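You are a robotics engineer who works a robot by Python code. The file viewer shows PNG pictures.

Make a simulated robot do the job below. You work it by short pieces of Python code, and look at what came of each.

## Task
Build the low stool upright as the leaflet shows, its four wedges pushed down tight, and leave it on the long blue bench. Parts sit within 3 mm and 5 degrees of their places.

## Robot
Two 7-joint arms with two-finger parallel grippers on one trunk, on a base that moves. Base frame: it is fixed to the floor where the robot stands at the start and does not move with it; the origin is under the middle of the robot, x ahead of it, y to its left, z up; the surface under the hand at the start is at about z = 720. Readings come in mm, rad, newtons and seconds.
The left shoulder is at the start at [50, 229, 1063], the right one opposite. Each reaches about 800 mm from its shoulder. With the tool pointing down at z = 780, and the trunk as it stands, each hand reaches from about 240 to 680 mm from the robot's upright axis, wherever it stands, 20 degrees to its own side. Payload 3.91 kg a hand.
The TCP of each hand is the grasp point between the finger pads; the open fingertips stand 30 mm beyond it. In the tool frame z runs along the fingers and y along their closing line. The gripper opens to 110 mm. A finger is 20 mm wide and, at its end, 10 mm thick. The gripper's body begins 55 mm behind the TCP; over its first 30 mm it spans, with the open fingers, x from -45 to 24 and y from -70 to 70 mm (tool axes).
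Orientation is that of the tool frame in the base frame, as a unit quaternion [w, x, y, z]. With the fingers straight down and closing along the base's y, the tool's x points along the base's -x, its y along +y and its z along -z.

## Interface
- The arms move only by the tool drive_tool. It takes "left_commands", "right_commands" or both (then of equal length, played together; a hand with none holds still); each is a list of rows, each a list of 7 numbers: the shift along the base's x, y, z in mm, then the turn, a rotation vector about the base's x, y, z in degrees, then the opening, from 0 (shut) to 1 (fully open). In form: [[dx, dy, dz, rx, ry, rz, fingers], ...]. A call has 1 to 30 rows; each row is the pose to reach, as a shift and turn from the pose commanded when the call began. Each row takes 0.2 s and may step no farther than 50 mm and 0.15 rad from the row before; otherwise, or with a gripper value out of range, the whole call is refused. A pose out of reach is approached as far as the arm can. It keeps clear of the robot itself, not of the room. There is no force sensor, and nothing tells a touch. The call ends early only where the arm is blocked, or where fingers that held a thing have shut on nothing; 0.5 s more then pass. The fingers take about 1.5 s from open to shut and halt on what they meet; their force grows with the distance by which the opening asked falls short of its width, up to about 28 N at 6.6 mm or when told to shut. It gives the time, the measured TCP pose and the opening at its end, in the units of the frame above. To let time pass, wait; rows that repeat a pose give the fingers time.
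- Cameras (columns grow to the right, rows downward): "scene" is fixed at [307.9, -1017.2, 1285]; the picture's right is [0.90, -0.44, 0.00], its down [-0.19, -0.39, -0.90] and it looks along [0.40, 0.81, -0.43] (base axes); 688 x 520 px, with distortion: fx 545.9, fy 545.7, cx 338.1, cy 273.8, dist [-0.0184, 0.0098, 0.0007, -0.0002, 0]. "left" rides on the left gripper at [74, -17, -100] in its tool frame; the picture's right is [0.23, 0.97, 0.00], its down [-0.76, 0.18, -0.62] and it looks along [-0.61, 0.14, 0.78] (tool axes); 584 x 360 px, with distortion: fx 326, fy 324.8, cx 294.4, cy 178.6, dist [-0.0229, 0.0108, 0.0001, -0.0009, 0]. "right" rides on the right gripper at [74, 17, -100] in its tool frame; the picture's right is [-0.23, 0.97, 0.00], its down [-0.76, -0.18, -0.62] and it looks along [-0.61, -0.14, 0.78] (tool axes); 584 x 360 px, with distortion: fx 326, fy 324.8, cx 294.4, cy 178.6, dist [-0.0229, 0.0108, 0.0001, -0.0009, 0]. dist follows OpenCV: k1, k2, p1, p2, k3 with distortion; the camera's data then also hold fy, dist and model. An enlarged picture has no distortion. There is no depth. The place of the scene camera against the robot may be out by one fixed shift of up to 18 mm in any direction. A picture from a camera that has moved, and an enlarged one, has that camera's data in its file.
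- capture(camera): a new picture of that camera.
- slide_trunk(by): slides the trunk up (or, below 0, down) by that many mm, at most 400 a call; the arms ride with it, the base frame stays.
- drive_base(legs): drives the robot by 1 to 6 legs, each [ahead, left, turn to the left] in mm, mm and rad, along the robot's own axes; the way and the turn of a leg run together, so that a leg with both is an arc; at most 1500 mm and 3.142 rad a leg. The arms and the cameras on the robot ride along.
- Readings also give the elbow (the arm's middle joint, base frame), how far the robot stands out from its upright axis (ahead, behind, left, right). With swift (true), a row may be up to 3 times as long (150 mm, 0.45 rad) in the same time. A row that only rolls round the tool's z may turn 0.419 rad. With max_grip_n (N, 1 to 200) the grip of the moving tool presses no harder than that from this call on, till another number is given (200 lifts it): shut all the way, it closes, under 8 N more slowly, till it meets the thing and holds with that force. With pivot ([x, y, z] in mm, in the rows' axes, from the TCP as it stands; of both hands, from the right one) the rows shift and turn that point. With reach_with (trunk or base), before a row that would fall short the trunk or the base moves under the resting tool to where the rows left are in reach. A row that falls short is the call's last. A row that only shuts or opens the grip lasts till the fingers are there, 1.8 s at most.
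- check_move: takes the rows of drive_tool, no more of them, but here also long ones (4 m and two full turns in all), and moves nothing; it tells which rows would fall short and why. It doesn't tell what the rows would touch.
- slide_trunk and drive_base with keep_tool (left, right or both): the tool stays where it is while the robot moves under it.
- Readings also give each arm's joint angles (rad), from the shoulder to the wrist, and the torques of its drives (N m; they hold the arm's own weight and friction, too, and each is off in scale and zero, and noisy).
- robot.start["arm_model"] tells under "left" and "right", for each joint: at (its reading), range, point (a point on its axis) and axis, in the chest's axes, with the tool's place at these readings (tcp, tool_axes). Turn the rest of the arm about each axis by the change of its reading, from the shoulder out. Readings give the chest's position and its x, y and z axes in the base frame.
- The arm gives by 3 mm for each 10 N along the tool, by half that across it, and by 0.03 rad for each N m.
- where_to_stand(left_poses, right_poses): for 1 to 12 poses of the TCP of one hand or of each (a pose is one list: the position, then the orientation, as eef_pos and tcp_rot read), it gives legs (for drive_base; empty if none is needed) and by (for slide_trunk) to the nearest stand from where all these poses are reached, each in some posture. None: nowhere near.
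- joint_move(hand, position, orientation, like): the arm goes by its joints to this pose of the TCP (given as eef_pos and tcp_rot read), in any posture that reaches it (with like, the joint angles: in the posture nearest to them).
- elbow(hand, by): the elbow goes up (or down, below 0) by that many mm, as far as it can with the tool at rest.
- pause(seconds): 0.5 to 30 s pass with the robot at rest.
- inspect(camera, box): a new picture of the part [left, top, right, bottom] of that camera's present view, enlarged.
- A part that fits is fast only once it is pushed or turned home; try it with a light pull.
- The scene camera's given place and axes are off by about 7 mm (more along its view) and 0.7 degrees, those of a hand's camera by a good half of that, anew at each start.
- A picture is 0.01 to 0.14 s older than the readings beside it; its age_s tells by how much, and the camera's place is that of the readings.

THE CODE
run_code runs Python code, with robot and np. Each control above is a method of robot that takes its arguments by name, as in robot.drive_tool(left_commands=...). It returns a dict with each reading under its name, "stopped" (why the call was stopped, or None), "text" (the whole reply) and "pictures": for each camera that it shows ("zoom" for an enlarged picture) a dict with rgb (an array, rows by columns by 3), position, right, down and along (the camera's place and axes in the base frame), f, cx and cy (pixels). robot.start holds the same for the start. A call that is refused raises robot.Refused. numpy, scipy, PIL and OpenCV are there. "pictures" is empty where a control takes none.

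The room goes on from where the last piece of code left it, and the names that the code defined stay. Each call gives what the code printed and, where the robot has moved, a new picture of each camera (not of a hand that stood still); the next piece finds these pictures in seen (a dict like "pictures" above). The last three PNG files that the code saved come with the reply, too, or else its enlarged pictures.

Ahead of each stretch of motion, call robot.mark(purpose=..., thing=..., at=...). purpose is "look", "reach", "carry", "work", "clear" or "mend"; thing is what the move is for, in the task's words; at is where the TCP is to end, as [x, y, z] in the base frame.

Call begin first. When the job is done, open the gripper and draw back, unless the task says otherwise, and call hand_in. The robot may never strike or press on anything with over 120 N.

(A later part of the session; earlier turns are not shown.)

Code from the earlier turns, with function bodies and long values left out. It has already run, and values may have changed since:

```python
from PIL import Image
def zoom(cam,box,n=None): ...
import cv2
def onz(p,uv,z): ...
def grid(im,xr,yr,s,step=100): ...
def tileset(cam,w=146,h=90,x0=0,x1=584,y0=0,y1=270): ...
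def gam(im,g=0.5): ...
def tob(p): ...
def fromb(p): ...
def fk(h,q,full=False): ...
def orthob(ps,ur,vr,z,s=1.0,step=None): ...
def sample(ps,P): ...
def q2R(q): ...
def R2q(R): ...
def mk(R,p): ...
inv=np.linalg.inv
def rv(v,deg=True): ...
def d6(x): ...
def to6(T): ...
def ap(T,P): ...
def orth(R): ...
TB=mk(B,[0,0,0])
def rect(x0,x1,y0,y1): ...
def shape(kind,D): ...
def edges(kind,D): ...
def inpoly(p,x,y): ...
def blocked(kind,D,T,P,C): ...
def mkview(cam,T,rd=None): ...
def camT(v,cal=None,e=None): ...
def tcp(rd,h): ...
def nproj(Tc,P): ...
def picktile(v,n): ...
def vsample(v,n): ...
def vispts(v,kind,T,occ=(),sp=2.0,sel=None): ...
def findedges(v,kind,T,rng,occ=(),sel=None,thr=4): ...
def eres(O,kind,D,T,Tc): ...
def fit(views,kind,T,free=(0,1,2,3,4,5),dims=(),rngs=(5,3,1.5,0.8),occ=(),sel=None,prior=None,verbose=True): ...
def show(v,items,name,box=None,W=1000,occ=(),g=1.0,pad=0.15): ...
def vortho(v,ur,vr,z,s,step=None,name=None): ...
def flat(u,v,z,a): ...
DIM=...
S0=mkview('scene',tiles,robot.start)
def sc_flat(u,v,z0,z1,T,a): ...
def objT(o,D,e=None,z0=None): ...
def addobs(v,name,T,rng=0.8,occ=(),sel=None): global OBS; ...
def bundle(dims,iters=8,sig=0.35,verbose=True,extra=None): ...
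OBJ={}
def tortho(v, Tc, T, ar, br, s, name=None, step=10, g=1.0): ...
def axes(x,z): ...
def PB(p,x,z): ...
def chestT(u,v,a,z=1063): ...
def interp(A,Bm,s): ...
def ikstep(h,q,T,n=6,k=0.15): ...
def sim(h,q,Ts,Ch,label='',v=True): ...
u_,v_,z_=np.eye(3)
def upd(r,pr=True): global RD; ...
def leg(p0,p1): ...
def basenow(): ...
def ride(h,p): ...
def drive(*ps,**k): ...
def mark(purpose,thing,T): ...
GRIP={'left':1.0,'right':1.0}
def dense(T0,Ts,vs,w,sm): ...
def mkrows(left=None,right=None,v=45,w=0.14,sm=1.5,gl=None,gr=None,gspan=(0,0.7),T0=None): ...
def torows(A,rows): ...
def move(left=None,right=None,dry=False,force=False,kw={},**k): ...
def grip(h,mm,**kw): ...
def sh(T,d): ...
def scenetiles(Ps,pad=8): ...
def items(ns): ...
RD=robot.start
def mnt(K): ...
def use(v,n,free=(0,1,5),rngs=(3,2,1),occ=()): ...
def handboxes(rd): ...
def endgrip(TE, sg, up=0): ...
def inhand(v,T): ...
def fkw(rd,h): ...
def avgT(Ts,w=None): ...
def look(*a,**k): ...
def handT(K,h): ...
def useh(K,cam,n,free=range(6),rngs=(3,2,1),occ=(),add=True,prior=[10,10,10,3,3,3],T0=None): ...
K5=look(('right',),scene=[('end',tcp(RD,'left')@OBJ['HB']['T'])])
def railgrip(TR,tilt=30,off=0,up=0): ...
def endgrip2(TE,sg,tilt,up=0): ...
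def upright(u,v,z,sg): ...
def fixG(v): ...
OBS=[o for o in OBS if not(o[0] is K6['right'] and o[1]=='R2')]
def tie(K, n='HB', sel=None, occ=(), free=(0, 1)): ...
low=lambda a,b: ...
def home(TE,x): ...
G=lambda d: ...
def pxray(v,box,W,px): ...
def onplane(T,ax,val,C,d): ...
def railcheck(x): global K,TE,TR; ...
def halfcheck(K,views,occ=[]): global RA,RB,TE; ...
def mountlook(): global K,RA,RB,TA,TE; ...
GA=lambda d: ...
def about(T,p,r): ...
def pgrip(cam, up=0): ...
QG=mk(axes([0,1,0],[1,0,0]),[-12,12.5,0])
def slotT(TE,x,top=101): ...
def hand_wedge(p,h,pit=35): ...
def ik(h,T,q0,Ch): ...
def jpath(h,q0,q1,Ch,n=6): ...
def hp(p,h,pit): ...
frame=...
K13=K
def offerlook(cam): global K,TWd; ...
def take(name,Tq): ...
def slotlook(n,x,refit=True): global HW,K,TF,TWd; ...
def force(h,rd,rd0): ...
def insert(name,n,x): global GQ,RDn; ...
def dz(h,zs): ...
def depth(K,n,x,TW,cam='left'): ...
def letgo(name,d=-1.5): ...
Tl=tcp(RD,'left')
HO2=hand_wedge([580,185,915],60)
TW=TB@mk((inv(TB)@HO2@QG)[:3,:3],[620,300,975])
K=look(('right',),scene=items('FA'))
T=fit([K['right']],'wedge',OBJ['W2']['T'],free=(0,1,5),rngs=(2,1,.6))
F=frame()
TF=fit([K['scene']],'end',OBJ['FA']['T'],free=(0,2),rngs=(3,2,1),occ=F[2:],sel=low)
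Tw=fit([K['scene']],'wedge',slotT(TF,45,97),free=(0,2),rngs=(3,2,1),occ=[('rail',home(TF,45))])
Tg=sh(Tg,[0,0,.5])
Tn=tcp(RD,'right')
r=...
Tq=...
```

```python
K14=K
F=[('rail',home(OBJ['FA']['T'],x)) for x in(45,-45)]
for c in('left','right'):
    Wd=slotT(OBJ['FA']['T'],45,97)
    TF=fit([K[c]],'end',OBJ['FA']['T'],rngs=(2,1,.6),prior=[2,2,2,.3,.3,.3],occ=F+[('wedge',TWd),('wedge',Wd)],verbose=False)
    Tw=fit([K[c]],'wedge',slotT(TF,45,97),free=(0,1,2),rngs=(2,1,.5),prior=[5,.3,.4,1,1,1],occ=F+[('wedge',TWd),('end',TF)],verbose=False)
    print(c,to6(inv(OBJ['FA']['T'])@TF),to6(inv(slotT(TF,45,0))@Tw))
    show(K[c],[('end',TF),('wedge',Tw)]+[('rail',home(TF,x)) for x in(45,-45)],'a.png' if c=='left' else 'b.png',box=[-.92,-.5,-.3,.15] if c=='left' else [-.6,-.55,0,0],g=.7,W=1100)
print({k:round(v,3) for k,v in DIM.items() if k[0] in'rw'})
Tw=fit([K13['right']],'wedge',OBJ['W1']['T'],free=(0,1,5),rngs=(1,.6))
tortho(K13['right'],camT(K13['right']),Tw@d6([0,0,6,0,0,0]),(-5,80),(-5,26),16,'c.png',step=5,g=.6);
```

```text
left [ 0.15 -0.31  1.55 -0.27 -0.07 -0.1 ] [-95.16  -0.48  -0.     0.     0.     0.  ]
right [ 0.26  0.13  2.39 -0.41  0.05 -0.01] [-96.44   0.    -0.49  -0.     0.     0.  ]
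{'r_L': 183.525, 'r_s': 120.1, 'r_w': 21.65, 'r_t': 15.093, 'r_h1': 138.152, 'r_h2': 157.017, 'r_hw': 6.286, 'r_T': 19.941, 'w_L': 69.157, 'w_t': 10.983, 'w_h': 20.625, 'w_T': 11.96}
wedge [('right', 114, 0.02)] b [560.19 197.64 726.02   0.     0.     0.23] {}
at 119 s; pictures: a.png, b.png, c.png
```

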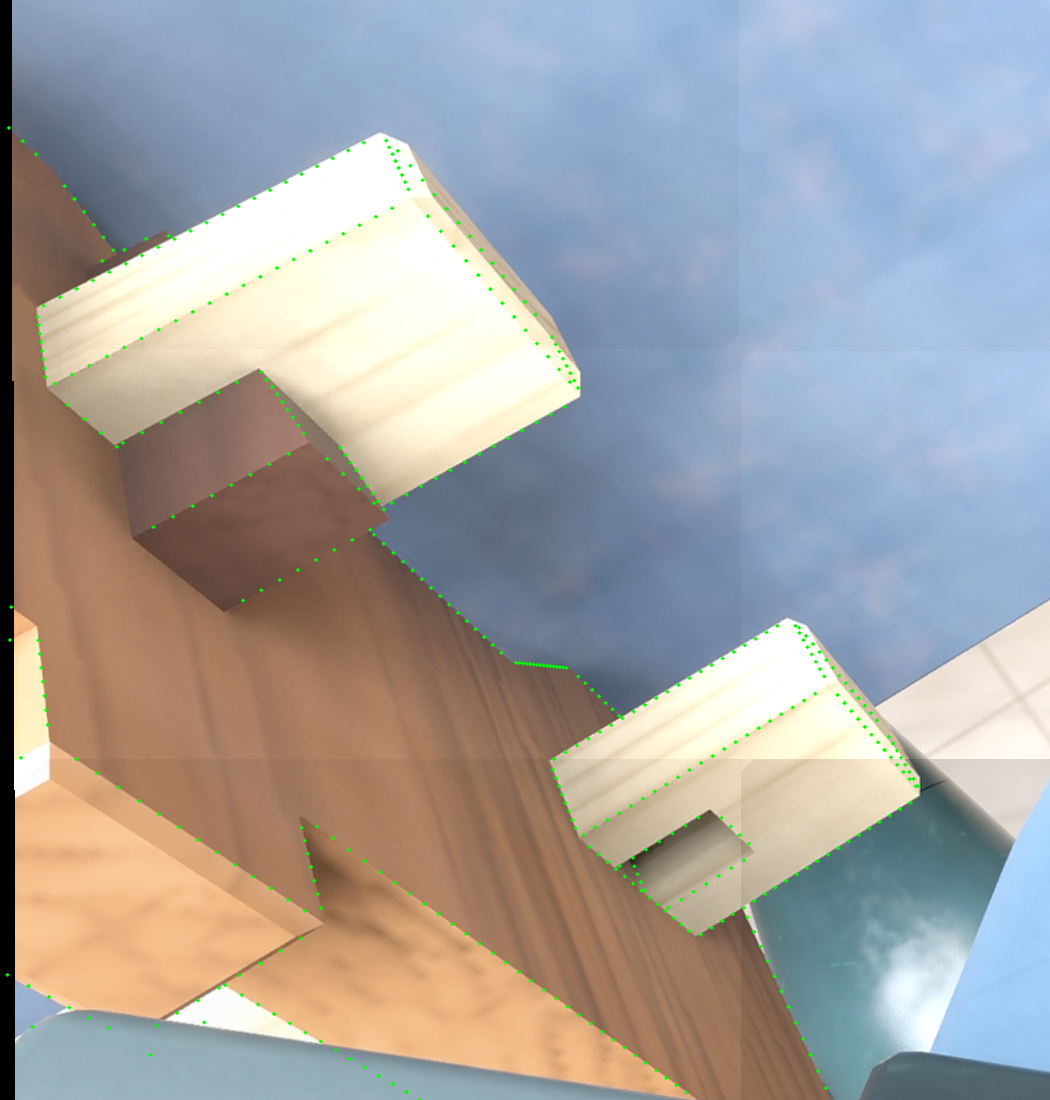

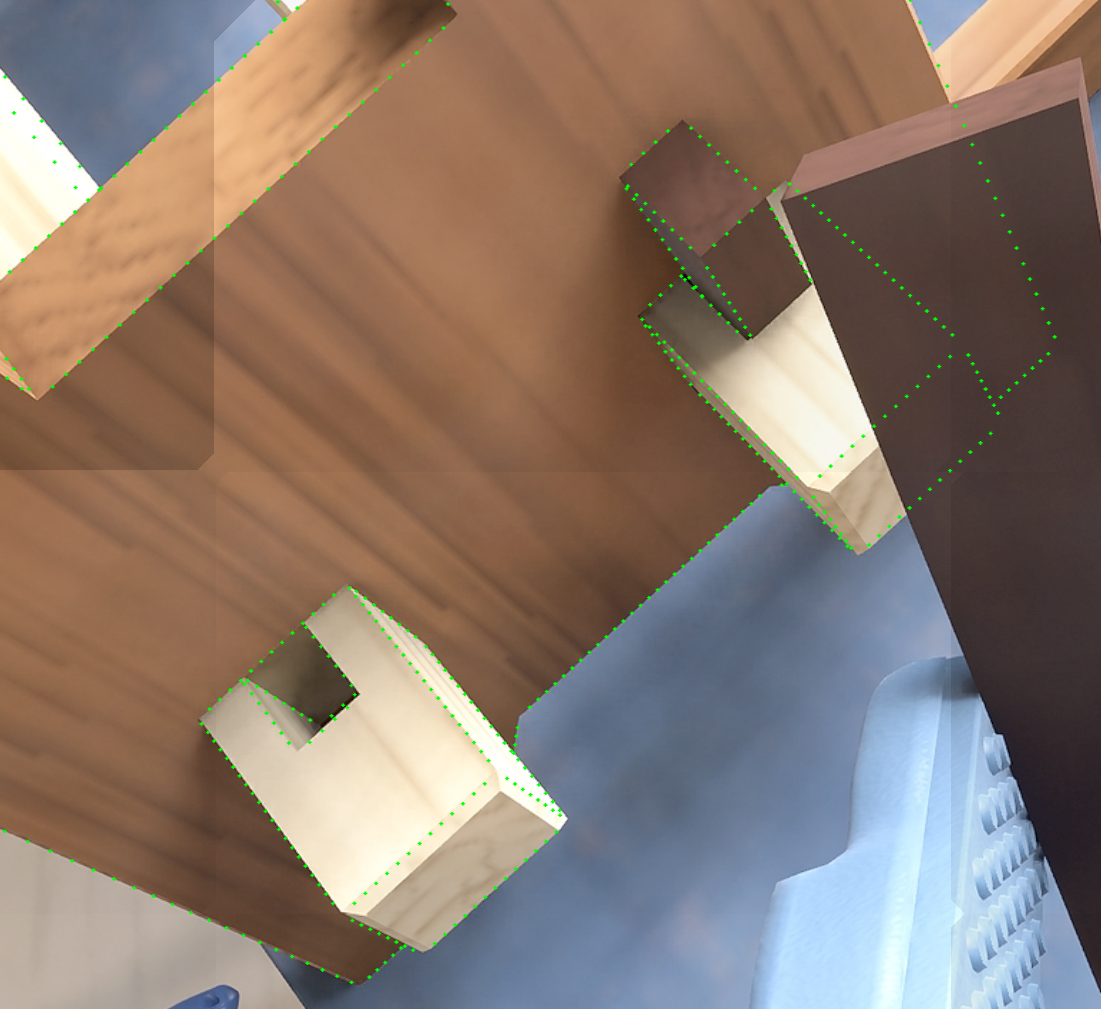

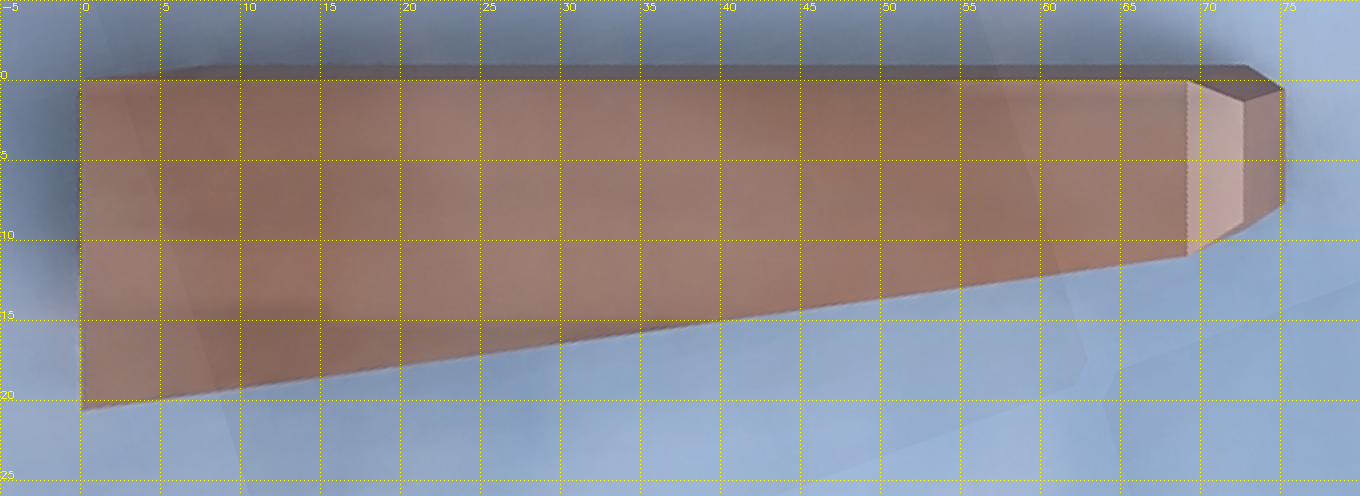

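```python
zl=zoom('scene',[205,115,365,265]);vl=mkview('scene',[zl])
def zr(v,t,px): 
    n=(np.array(px,float)-[t['cx'],t['cy']])/t['f'];Tc=camT(v);return Tc[:3,3],np.c_[n,np.ones(len(n))]@Tc[:3,:3].T
b=onplane(TB,2,722,*zr(vl,zl,[[100,358],[417,496]]));print(b)
t=onplane(TB,1,b[0,1],*zr(vl,zl,[[218,31]]));t2=onplane(TB,1,b[1,1],*zr(vl,zl,[[562,103]]));print(t,t2)
xx=b[1]-b[0];up=t2[0]-b[1];TLf=TB@mk(axes(xx,np.cross(xx,-up)),b[0])
a=tortho(S0,camT(S0),TLf,(0,270),(-150,0),6,step=None);c=tortho(K5['right'],camT(K5['right']),TLf,(0,270),(-150,0),6,step=None)
Image.fromarray(a).save('a.png');Image.fromarray(c).save('b.png')
```

```text
[[ 793.8   292.48  722.  ]
 [ 785.84 -128.56  722.  ]]
[[946.1  292.48 982.09]] [[ 937.76 -128.56  982.88]]
at 119 s; pictures: a.png, b.png
```

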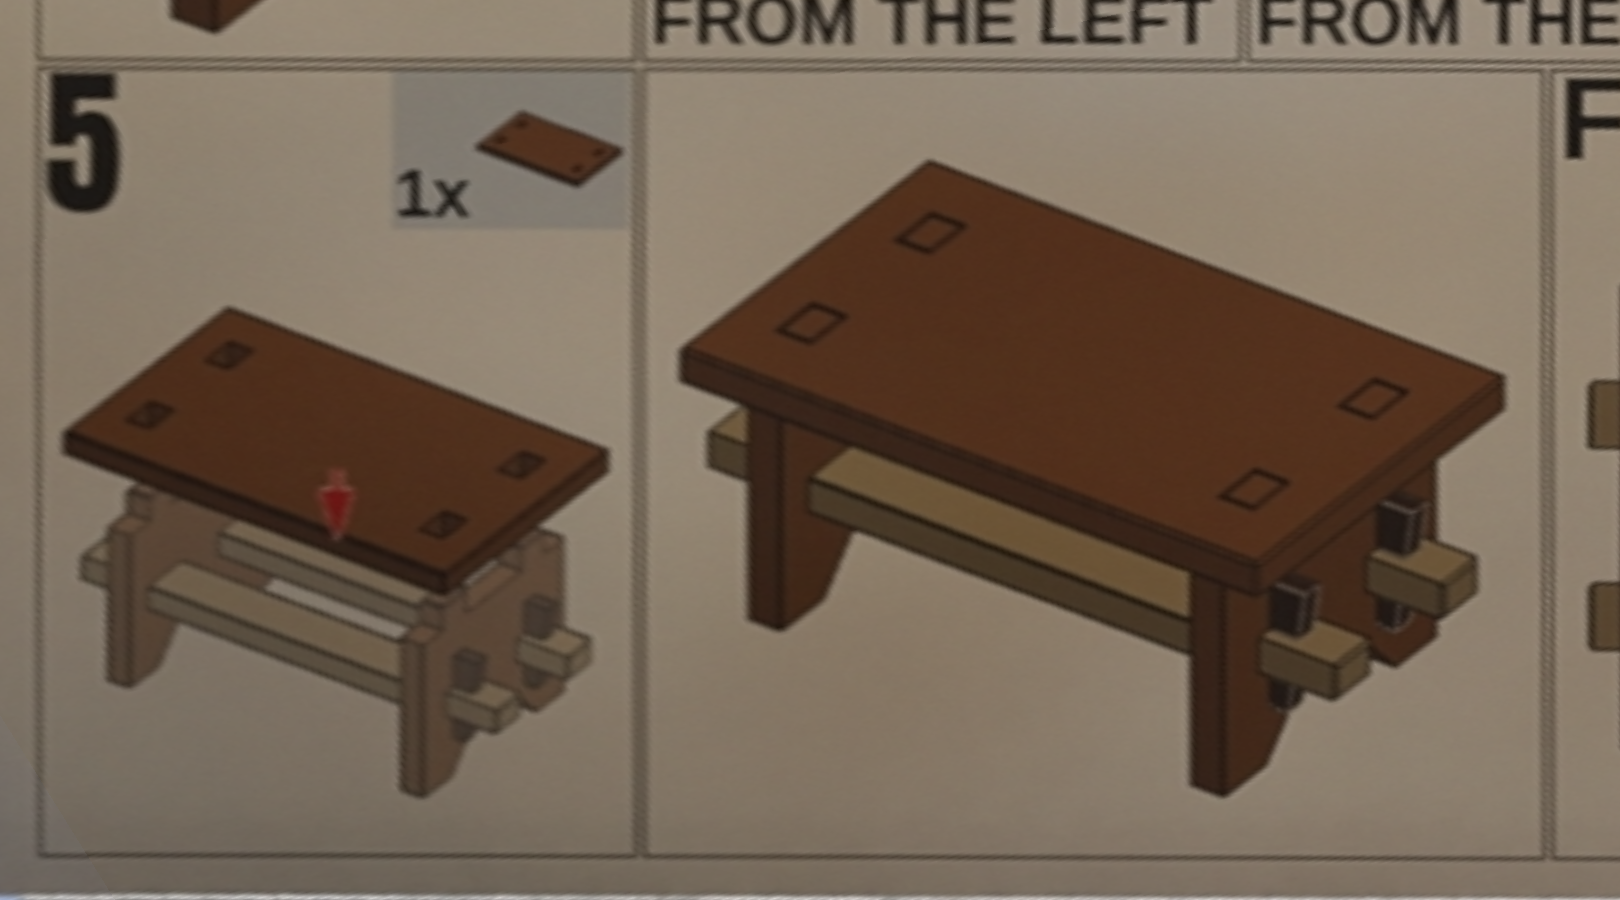

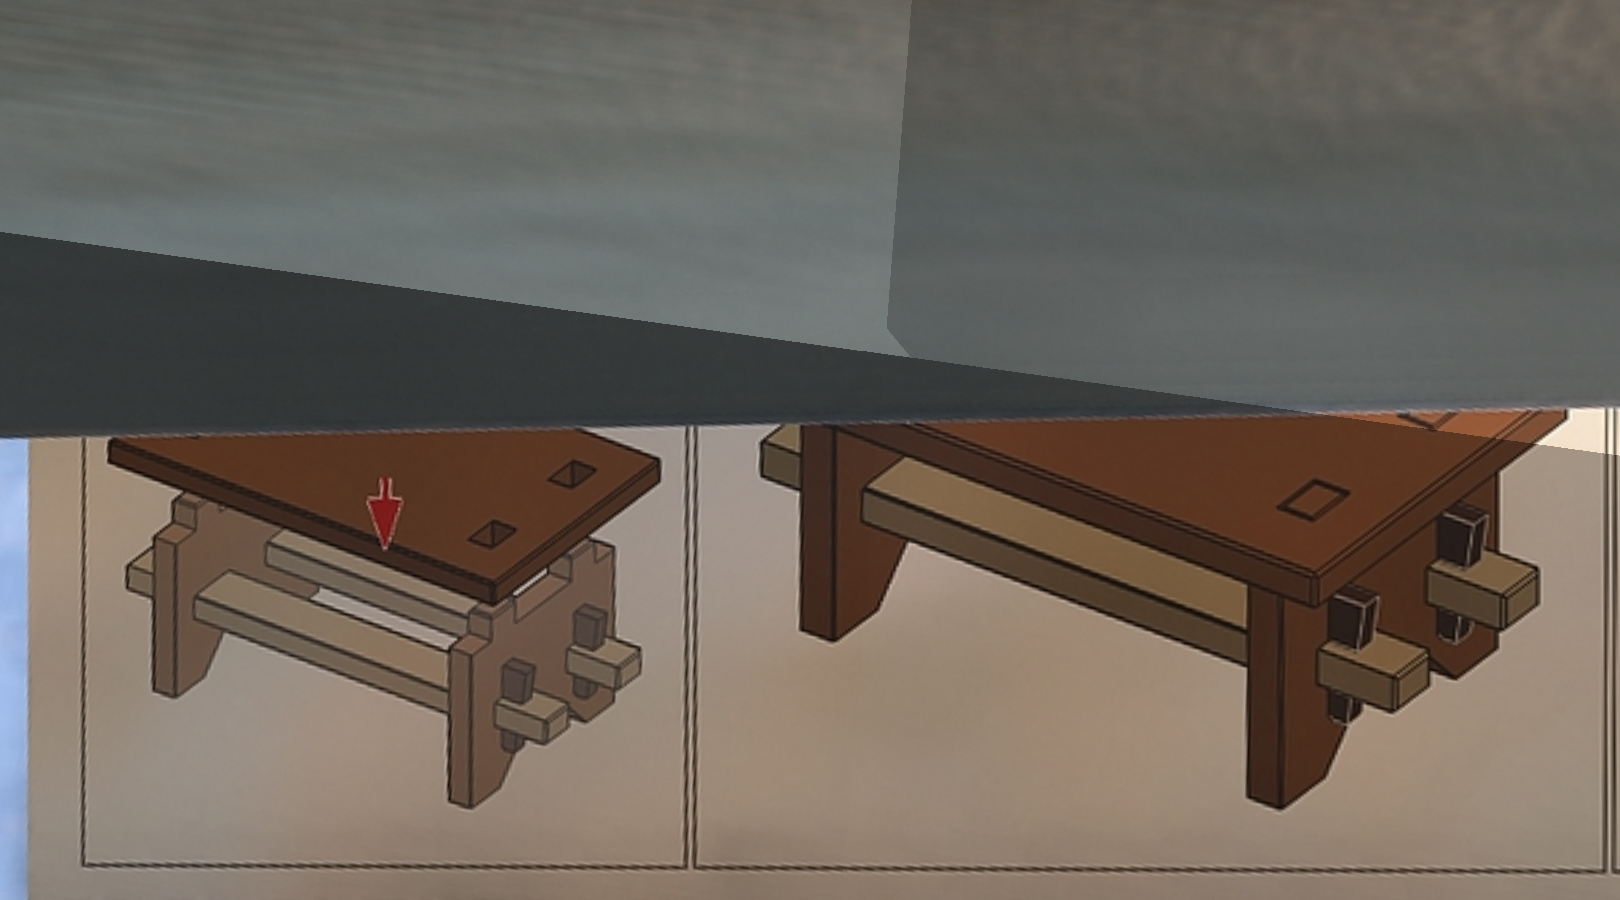

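```python
# stool coords: X along (right end's outer face at 140), Y across (near = -), Z up
P3=np.array([[140,-90,0],[120,-90,0],[-120,-90,0],[-140,-90,0],[140,90,0],[140,54,0],[140,-54,0],[-120,-67,75],[-120,-67,55],[170,-105,130],[140,-60,75],[140,-60,55],[140,30,75],[140,30,55]])
P2=np.array([[1280,808],[1248,796],[833,640],[800,628],[1497,647],[1455,679],[1326,773],[863,490],[862,521],[1316,607],[1319,653],[1319,684],[1427,571],[1427,601]])/6.+[0,-150]
A_=np.linalg.lstsq(np.c_[P3,np.ones(len(P3))],P2,rcond=None)[0];print(A_,abs(np.c_[P3,np.ones(len(P3))]@A_-P2).max())
ims=[]
for top in(None,101,97):
    im=tortho(K5['right'],camT(K5['right']),TLf,(217,252),(-70,-26),18,step=None,g=.6)
    if top:
        pts=[[140,y+s,top] for y in(-45,45) for s in(-6,6)]+[[160.6,y+s,top] for y in(-45,45) for s in(-6,6)]+[[157,y+s,75] for y in(-45,45) for s in(-6,6)]+[[151,y-6,top-69] for y in(-45,45)]+[[183.5,y-15,z] for y in(-45,45) for z in(55,75)]+[[140,y-15,z] for y in(-45,45) for z in(55,75)]
        for p in (np.c_[pts,np.ones(len(pts))]@A_-[217,-70])*18: cv2.circle(im,(int(p[0]),int(p[1])),2,(0,255,0),-1)
    ims.append(im)
Image.fromarray(np.hstack(ims)).save('a.png')
```

```text
[[  0.29   0.11]
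 [  0.2   -0.15]
 [  0.    -0.29]
 [191.46 -43.73]] 0.7747972897003095
at 119 s; pictures: a.png
```

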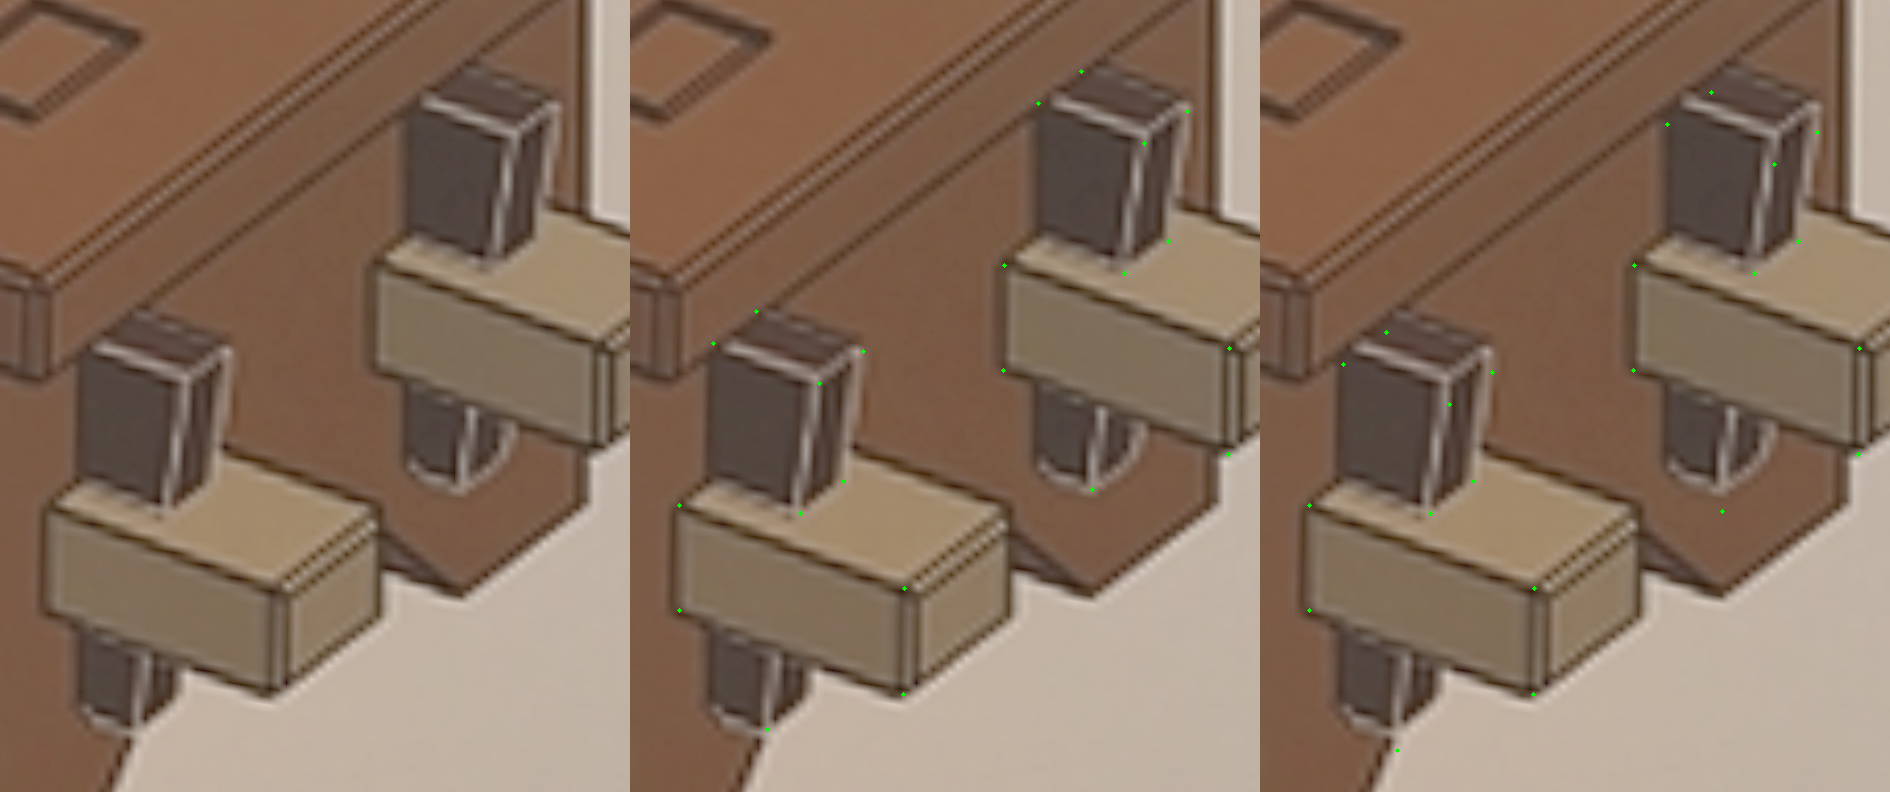

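```python
OBJ['FA']['T']=OBJ['FA']['T']@d6([0.1,0,1.5,-0.3,0,0]);OBS=[o for o in OBS if o[1]!='FA']
take('second wedge',Tq)
Tn=tcp(RD,'right');Tl=tcp(RD,'left')
S=slotT(OBJ['FA']['T'],-45,154)@d6([0,3,0,0,0,0])@QG
mark('carry','second wedge',slotT(OBJ['FA']['T'],-45)@QG)
Tw=PB([610,70,900],[1,-1,0],-z_)
r=move(left=[Tl@d6([0,-6,-14,0,0,0]),sh(S,[15,-30,30]),sh(S,[0,0,8]),S],right=[Tn@d6([0,0,-45,0,0,0]),PB([575,70,905],[1,1,0],[.2,.3,-1]),Tw],v={'left':[4,22,16,6],'right':[25,35,35]})
HW=inv(QG)@d6([0,.4,0,0,0,.2]);slotlook('FA',-45)
```

```text
5 rows; every row is in reach
t 120.5 stopped None base [141.71 195.31] -8.3 chest z 1065.6 out [573.0, 295.0, 462.0, 487.0]
  left [596.4  185.54 922.5 ] x [0.864, -0.504, 0.016] z [-0.28, -0.507, -0.815] w 35.9 q [ 79.  35. -72.  94. -70.  81.  34.] tq [15.61, -0.28, 5.82, -0.07, 0.55, -0.5, 0.0] elb [ 507.  542. 1022.]
  right [562.69 137.71 889.3 ] x [0.35, 0.463, 0.814] z [0.418, 0.701, -0.578] w 13.7 q [  61.   42.  -71.  121. -117.   46.   14.] tq [8.48, 0.43, 5.74, 1.68, -0.07, -0.73, -0.11] elb [ 347. -261.  952.]
t 121.3 stopped None base [141.71 195.31] -8.3 chest z 1065.6 out [573.0, 295.0, 462.0, 487.0]
  left [596.46 185.41 922.5 ] x [0.864, -0.504, 0.016] z [-0.28, -0.507, -0.815] w 10.9 q [ 79.  35. -72.  94. -70.  81.  34.] tq [15.81, -0.24, 5.98, -0.11, 0.58, -0.41, -0.03] elb [ 507.  542. 1022.]
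  right [562.69 137.71 889.2 ] x [0.35, 0.463, 0.814] z [0.418, 0.701, -0.578] w 13.7 q [  61.   42.  -71.  121. -117.   46.   14.] tq [8.59, 0.57, 5.63, 1.52, -0.08, -0.65, -0.06] elb [ 347. -261.  952.]
t 122.1 stopped None base [141.71 195.31] -8.3 chest z 1065.6 out [573.0, 295.0, 462.0, 487.0]
  left [596.37 185.45 922.5 ] x [0.864, -0.504, 0.016] z [-0.279, -0.505, -0.817] w 10.9 q [ 79.  35. -72.  94. -70.  81.  34.] tq [15.9, -0.13, 6.1, -0.16, 0.6, -0.51, -0.02] elb [ 507.  542. 1022.]
  right [562.69 137.71 889.2 ] x [0.35, 0.463, 0.814] z [0.418, 0.701, -0.578] w 35.6 q [  61.   42.  -71.  121. -117.   46.   14.] tq [8.68, 0.65, 5.53, 1.41, -0.12, -0.68, -0.08] elb [ 347. -261.  952.]
20 rows; every row is in reach
t 126.5 stopped None base [141.71 195.31] -8.3 chest z 1065.7 out [552.0, 295.0, 496.0, 384.0]
  left [500.99 285.02 887.  ] x [-0.003, -1.0, -0.0] z [-0.003, 0.0, -1.0] w 10.9 q [ 83.  45. -80. 127. -90.  97.   0.] tq [12.1, -0.09, 5.14, -0.67, -0.06, -0.02, 0.02] elb [ 482.  585. 1041.]
  right [609.52  72.83 899.3 ] x [0.707, -0.707, 0.005] z [0.006, -0.001, -1.0] w 35.6 q [ 84.  20. -77.  89. -96. 100. 104.] tq [10.83, -0.17, 6.01, -0.25, 0.0, -0.12, -0.04] elb [ 436. -169. 1037.]
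left [ 72.59 -18.83 -98.99] [ 0.19 -0.03  0.12]
right [ 75.28  17.83 -99.95] [-0.08  0.14  0.02]
end [-0.2   0.   -0.18 -0.01 -0.    0.  ] rail [-0.39  0.42] wedge in hand [ 0.05 -0.51 -0.04 -0.01  0.01 -0.61]
wedge vs home [-54.09   3.52   1.4    0.2   -0.17  -0.35] tip [-1.62  9.39  3.08]
at 127 s; pictures: scene, right, left, a.png, b.png
```

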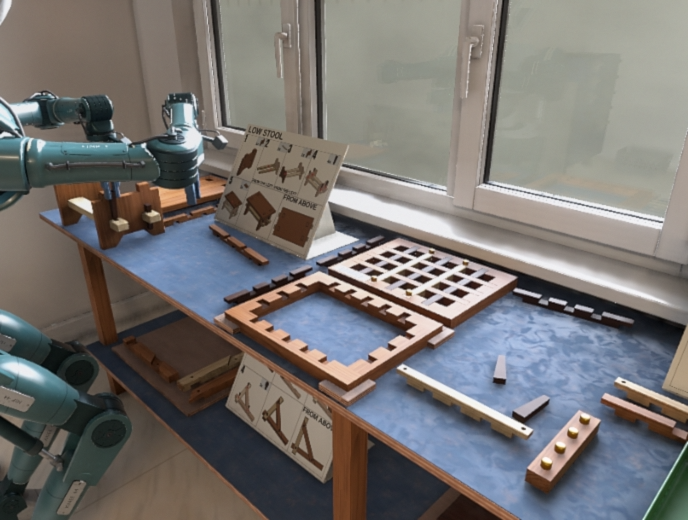

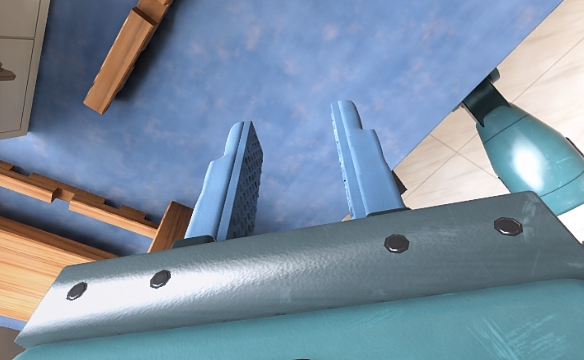

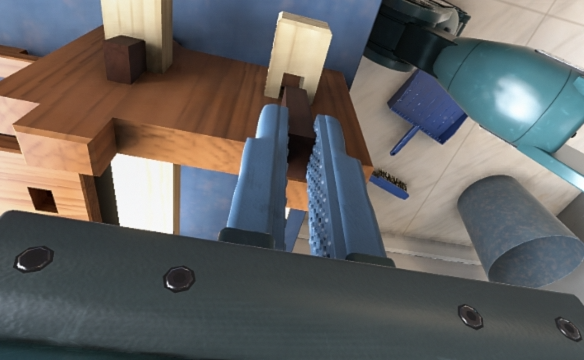

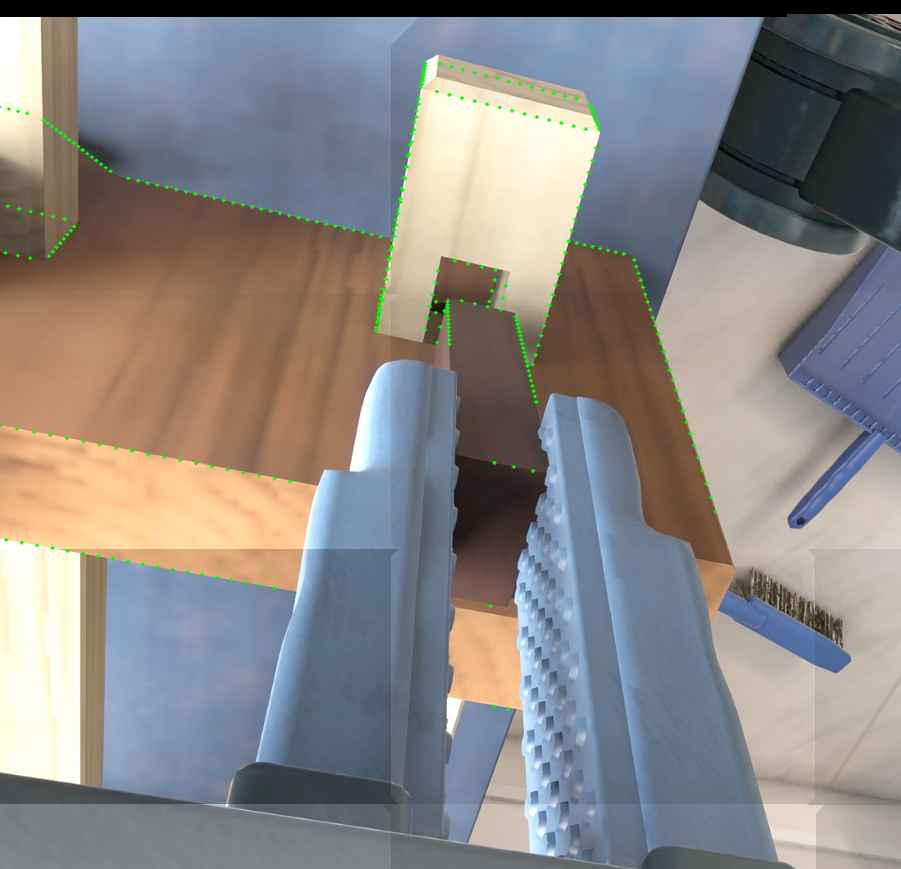

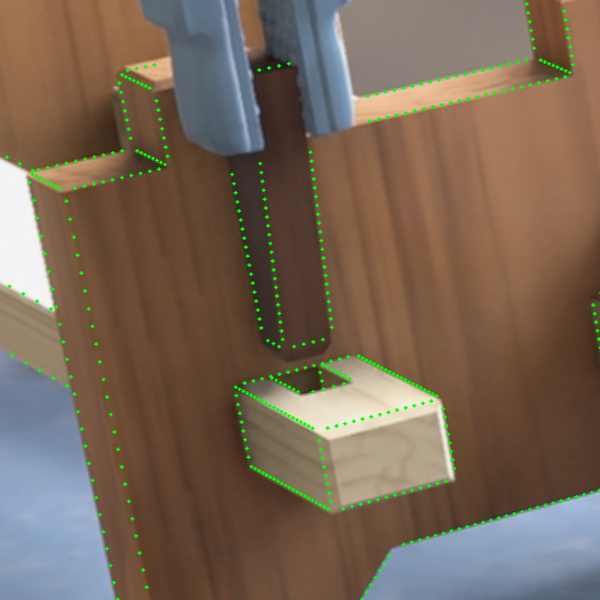

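```python
def tipdepth(n='FA',name='c.png'):
    T0=OBJ[n]['T'];vs=mkview('scene',scenetiles(ap(T0,[[-70,10,10],[70,110,30]])),RD)
    TF=fit([vs],'end',T0,free=(0,1),rngs=(2,1,.7),occ=[('rail',home(T0,x)) for x in(45,-45)]+[('wedge',slotT(T0,x,96)) for x in(45,-45)],sel=lambda a,b:low(a,b) and min(a[1],b[1])<30,verbose=False)
    P=TF@mk(np.diag([1,-1,-1.]),[0,0,19.1]);im=tortho(vs,camT(vs),P,(-70,70),(-110,-10),10,name,step=10,g=.6);out=[]
    for x in(-45,45):
        p=tortho(vs,camT(vs),P,(x-3,x+3),(-34,-19),20,step=None,g=.6).astype(float).mean(1);p=cv2.GaussianBlur(p,(1,0),0.01,sigmaY=5);g=np.linalg.norm(np.gradient(p,axis=0),axis=1)
        out.append(34-g.argmax()/20+72)
    print('end shift',to6(inv(T0)@TF)[:2],'head heights (x=-45,+45)',out);return out
insert('second wedge','FA',-45)
h=tipdepth()
```

```text
6 rows; every row is in reach
t 128.0 stopped None base [141.71 195.31] -8.3 chest z 1065.7 out [552.0, 295.0, 498.0, 384.0]
  left [503.26 287.62 870.5 ] x [-0.003, -1.0, 0.009] z [0.001, -0.009, -1.0] w 10.9 q [ 81.  45. -82. 127. -93.  95.  -1.] tq [12.02, 0.36, 5.07, -0.46, -0.26, -0.1, -0.05] elb [ 481.  589. 1034.]
  right [609.52  72.83 899.  ] x [0.707, -0.707, 0.005] z [0.006, -0.001, -1.0] w 35.6 q [ 84.  20. -77.  89. -96. 100. 104.] tq [11.48, -0.17, 5.49, -0.17, 0.01, -0.07, -0.06] elb [ 440. -172. 1038.]
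F [ 0.8  -0.3  -0.74]
6 rows; every row is in reach
t 129.6 stopped None base [141.71 195.31] -8.3 chest z 1066.0 out [552.0, 295.0, 497.0, 384.0]
  left [503.9  287.93 836.1 ] x [0.007, -1.0, 0.007] z [0.0, -0.007, -1.0] w 10.9 q [ 78.  46. -85. 127. -99.  92.  -1.] tq [11.77, -0.46, 5.19, -0.19, -0.19, -0.1, 0.04] elb [ 477.  589. 1020.]
  right [609.55  72.92 899.  ] x [0.707, -0.707, 0.005] z [0.006, -0.001, -1.0] w 35.6 q [ 84.  20. -77.  89. -96. 100. 104.] tq [11.35, 0.14, 5.76, 0.02, -0.05, -0.09, -0.03] elb [ 440. -172. 1038.]
F [ 0.22 -0.56 -0.38]
left [ 74.63 -17.91 -98.16] [-0.1  -0.2   0.06]
right [ 75.23  17.96 -99.96] [-0.11  0.11  0.02]
end [ 0.77  0.    0.05 -0.09 -0.   -0.  ] rail [-0.08  0.62] wedge in hand [ 0.03  0.   -0.01 -0.    0.   -0.03]
wedge vs home [-2.95  1.09 -0.06 -0.36  0.08 -0.17] tip [  0.15 -41.75   0.88]
end shift [0.44 0.16] head heights (x=-45,+45) [np.float64(102.3), np.float64(96.4)]
at 130 s; pictures: scene, left, a.png, b.png, c.png
```

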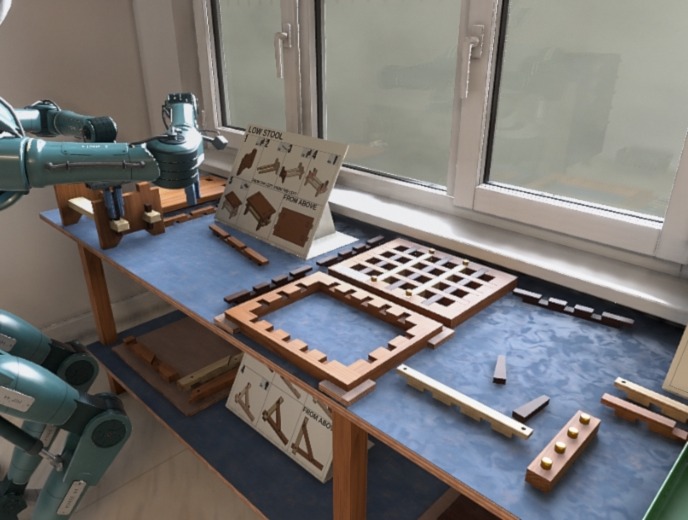

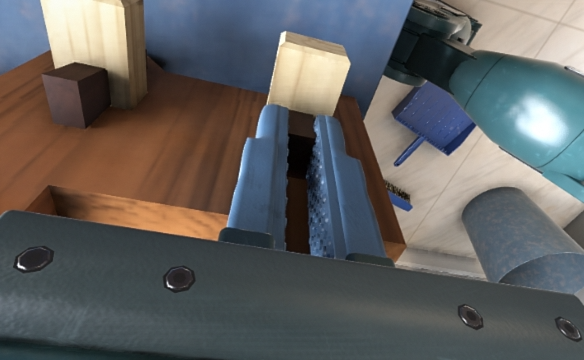

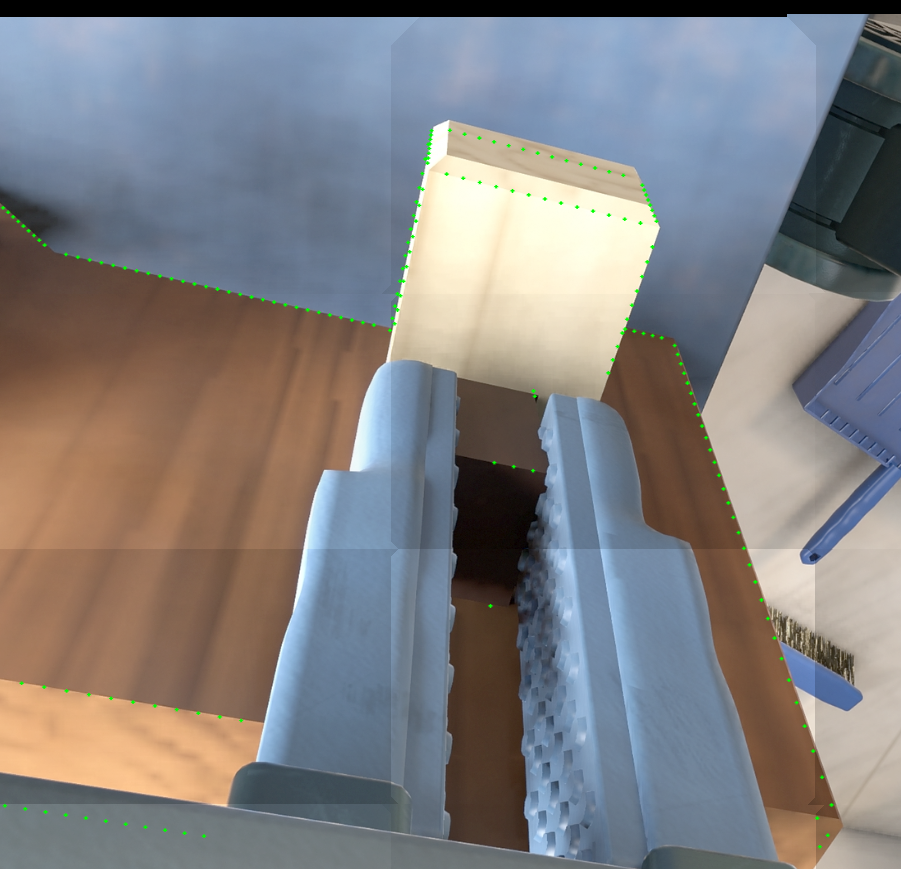

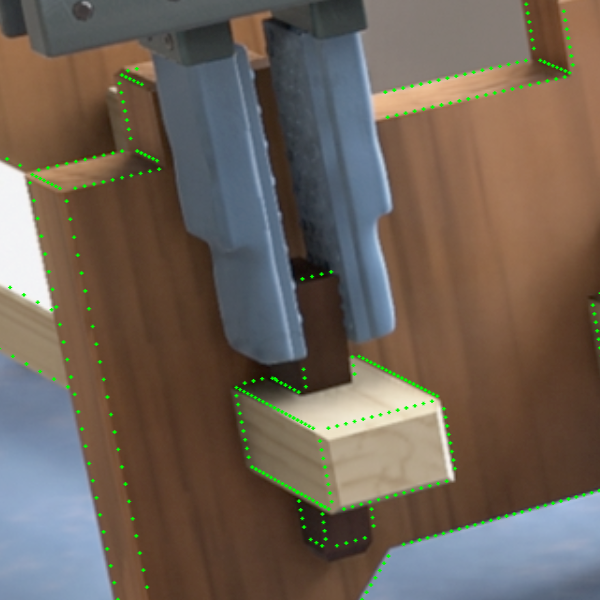

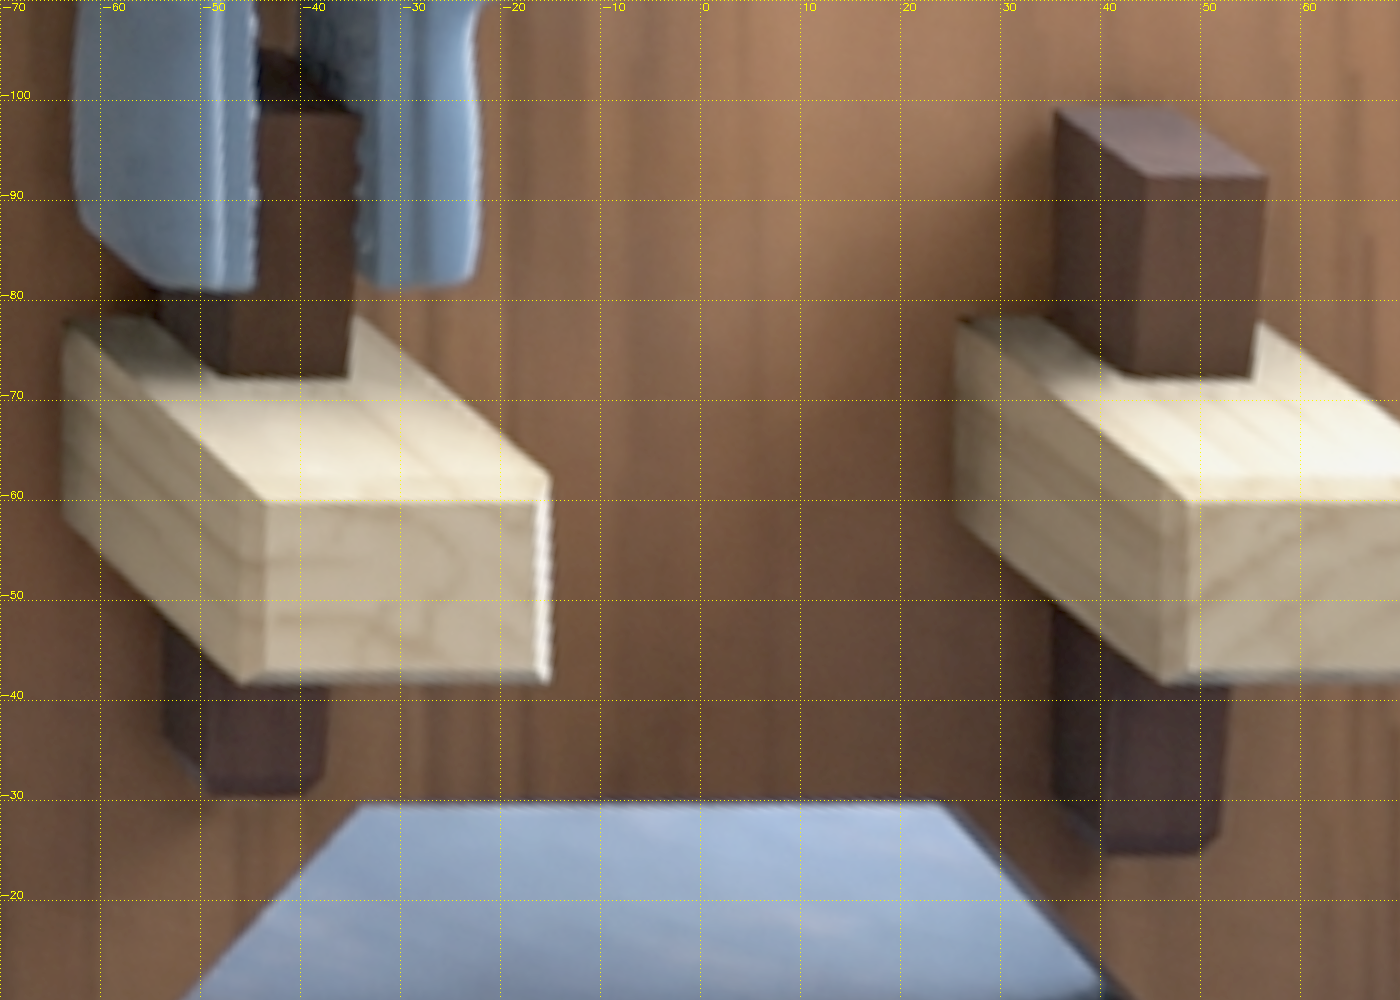

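```python
dz('left',[-3,-6,-8,-9.3]);print('F',force('left',RD,RDn))
h=tipdepth()
```

```text
t 130.6 stopped None base [141.71 195.31] -8.3 chest z 1065.4 out [551.0, 295.0, 497.0, 384.0]
  left [503.4  288.64 831.7 ] x [0.007, -1.0, 0.001] z [0.006, -0.001, -1.0] w 10.9 q [  78.   46.  -86.  127. -100.   91.   -1.] tq [8.1, -0.19, 2.83, -0.73, -0.31, -0.64, -0.07] elb [ 478.  591. 1016.]
  right [608.23  73.38 900.2 ] x [0.707, -0.707, 0.005] z [0.006, -0.001, -1.0] w 35.6 q [ 84.  20. -77.  89. -96. 100. 104.] tq [11.47, 0.42, 5.15, 0.38, -0.05, -0.13, -0.04] elb [ 437. -167. 1037.]
F [  0.76  -2.66 -11.52]
end shift [0.47 0.12] head heights (x=-45,+45) [np.float64(97.75), np.float64(96.45)]
at 131 s; pictures: scene, left, c.png
```

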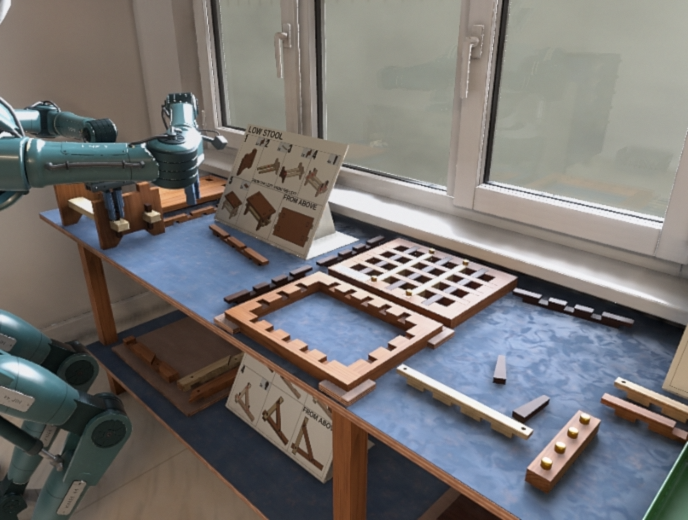

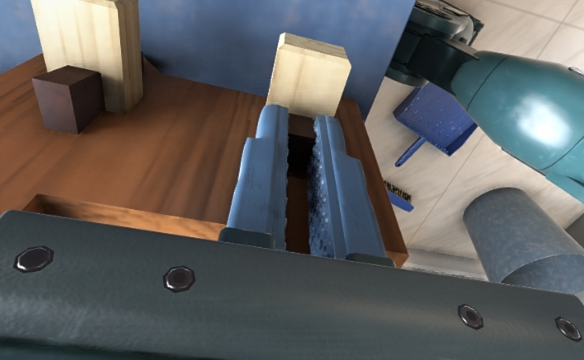

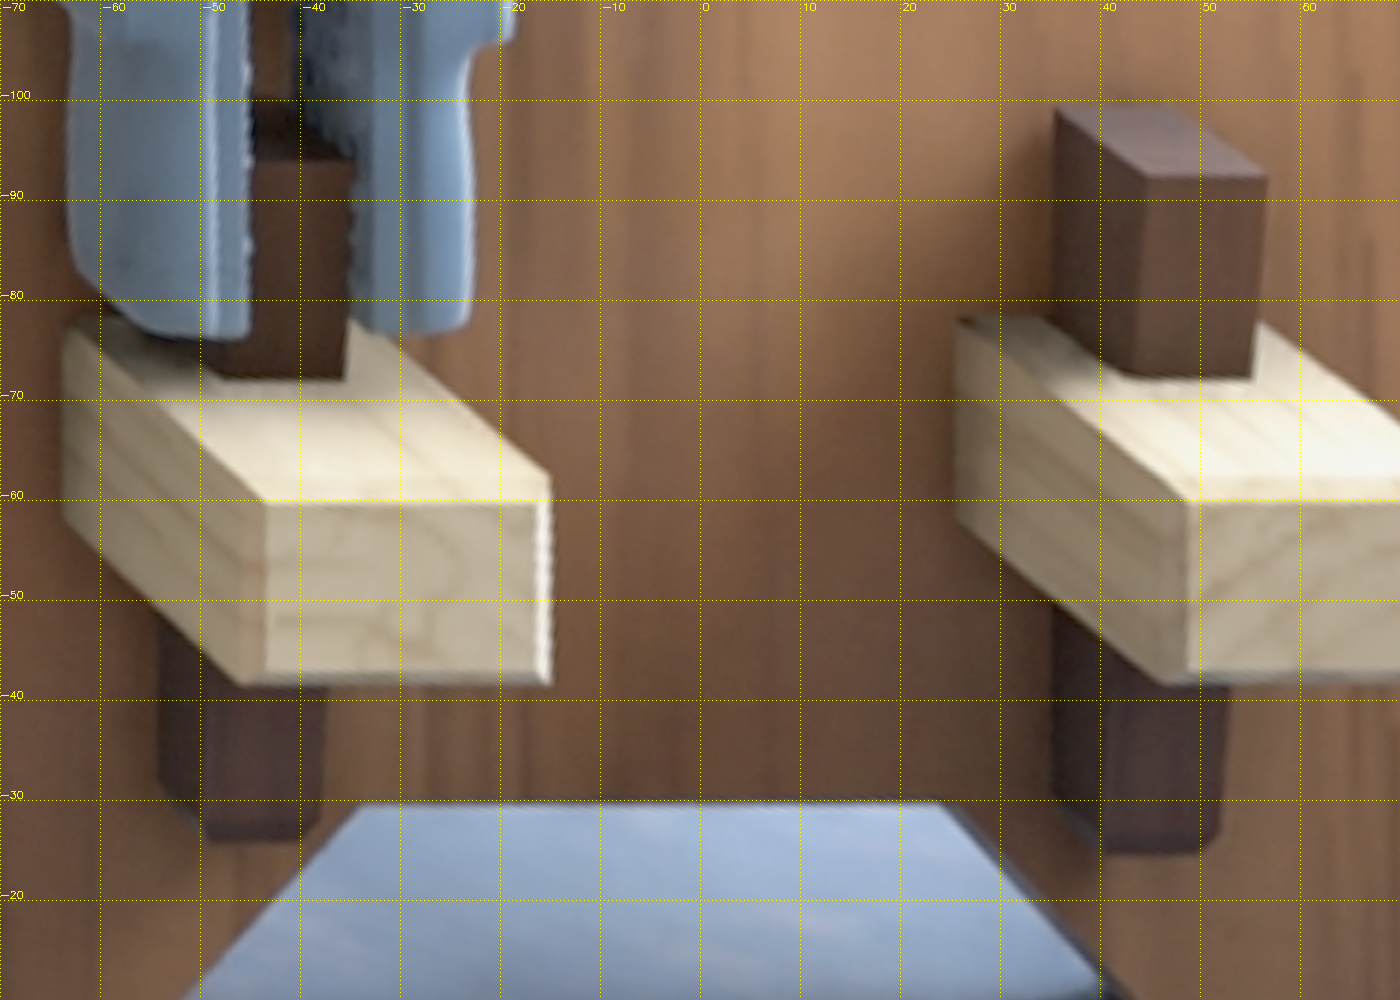

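```python
dz('left',[3,5.5,6.3]);print('F',force('left',RD,RDn))
h=tipdepth()
```

```text
t 131.4 stopped None base [141.71 195.31] -8.3 chest z 1064.6 out [552.0, 295.0, 498.0, 384.0]
  left [503.29 287.4  831.4 ] x [0.004, -1.0, 0.005] z [-0.004, -0.005, -1.0] w 10.9 q [  78.   46.  -86.  127. -100.   91.   -1.] tq [13.63, -0.37, 6.14, -0.06, 0.01, 0.1, 0.02] elb [ 475.  592. 1019.]
  right [608.7  72.9 899.5] x [0.707, -0.707, 0.005] z [0.006, -0.001, -1.0] w 35.6 q [ 84.  20. -77.  89. -96. 100. 104.] tq [11.72, -0.15, 5.32, -0.16, -0.05, -0.1, -0.04] elb [ 437. -167. 1037.]
F [-0.8   1.13  5.32]
end shift [-0.77  0.56] head heights (x=-45,+45) [np.float64(97.95), np.float64(96.35)]
at 131 s; pictures: scene, c.png
```

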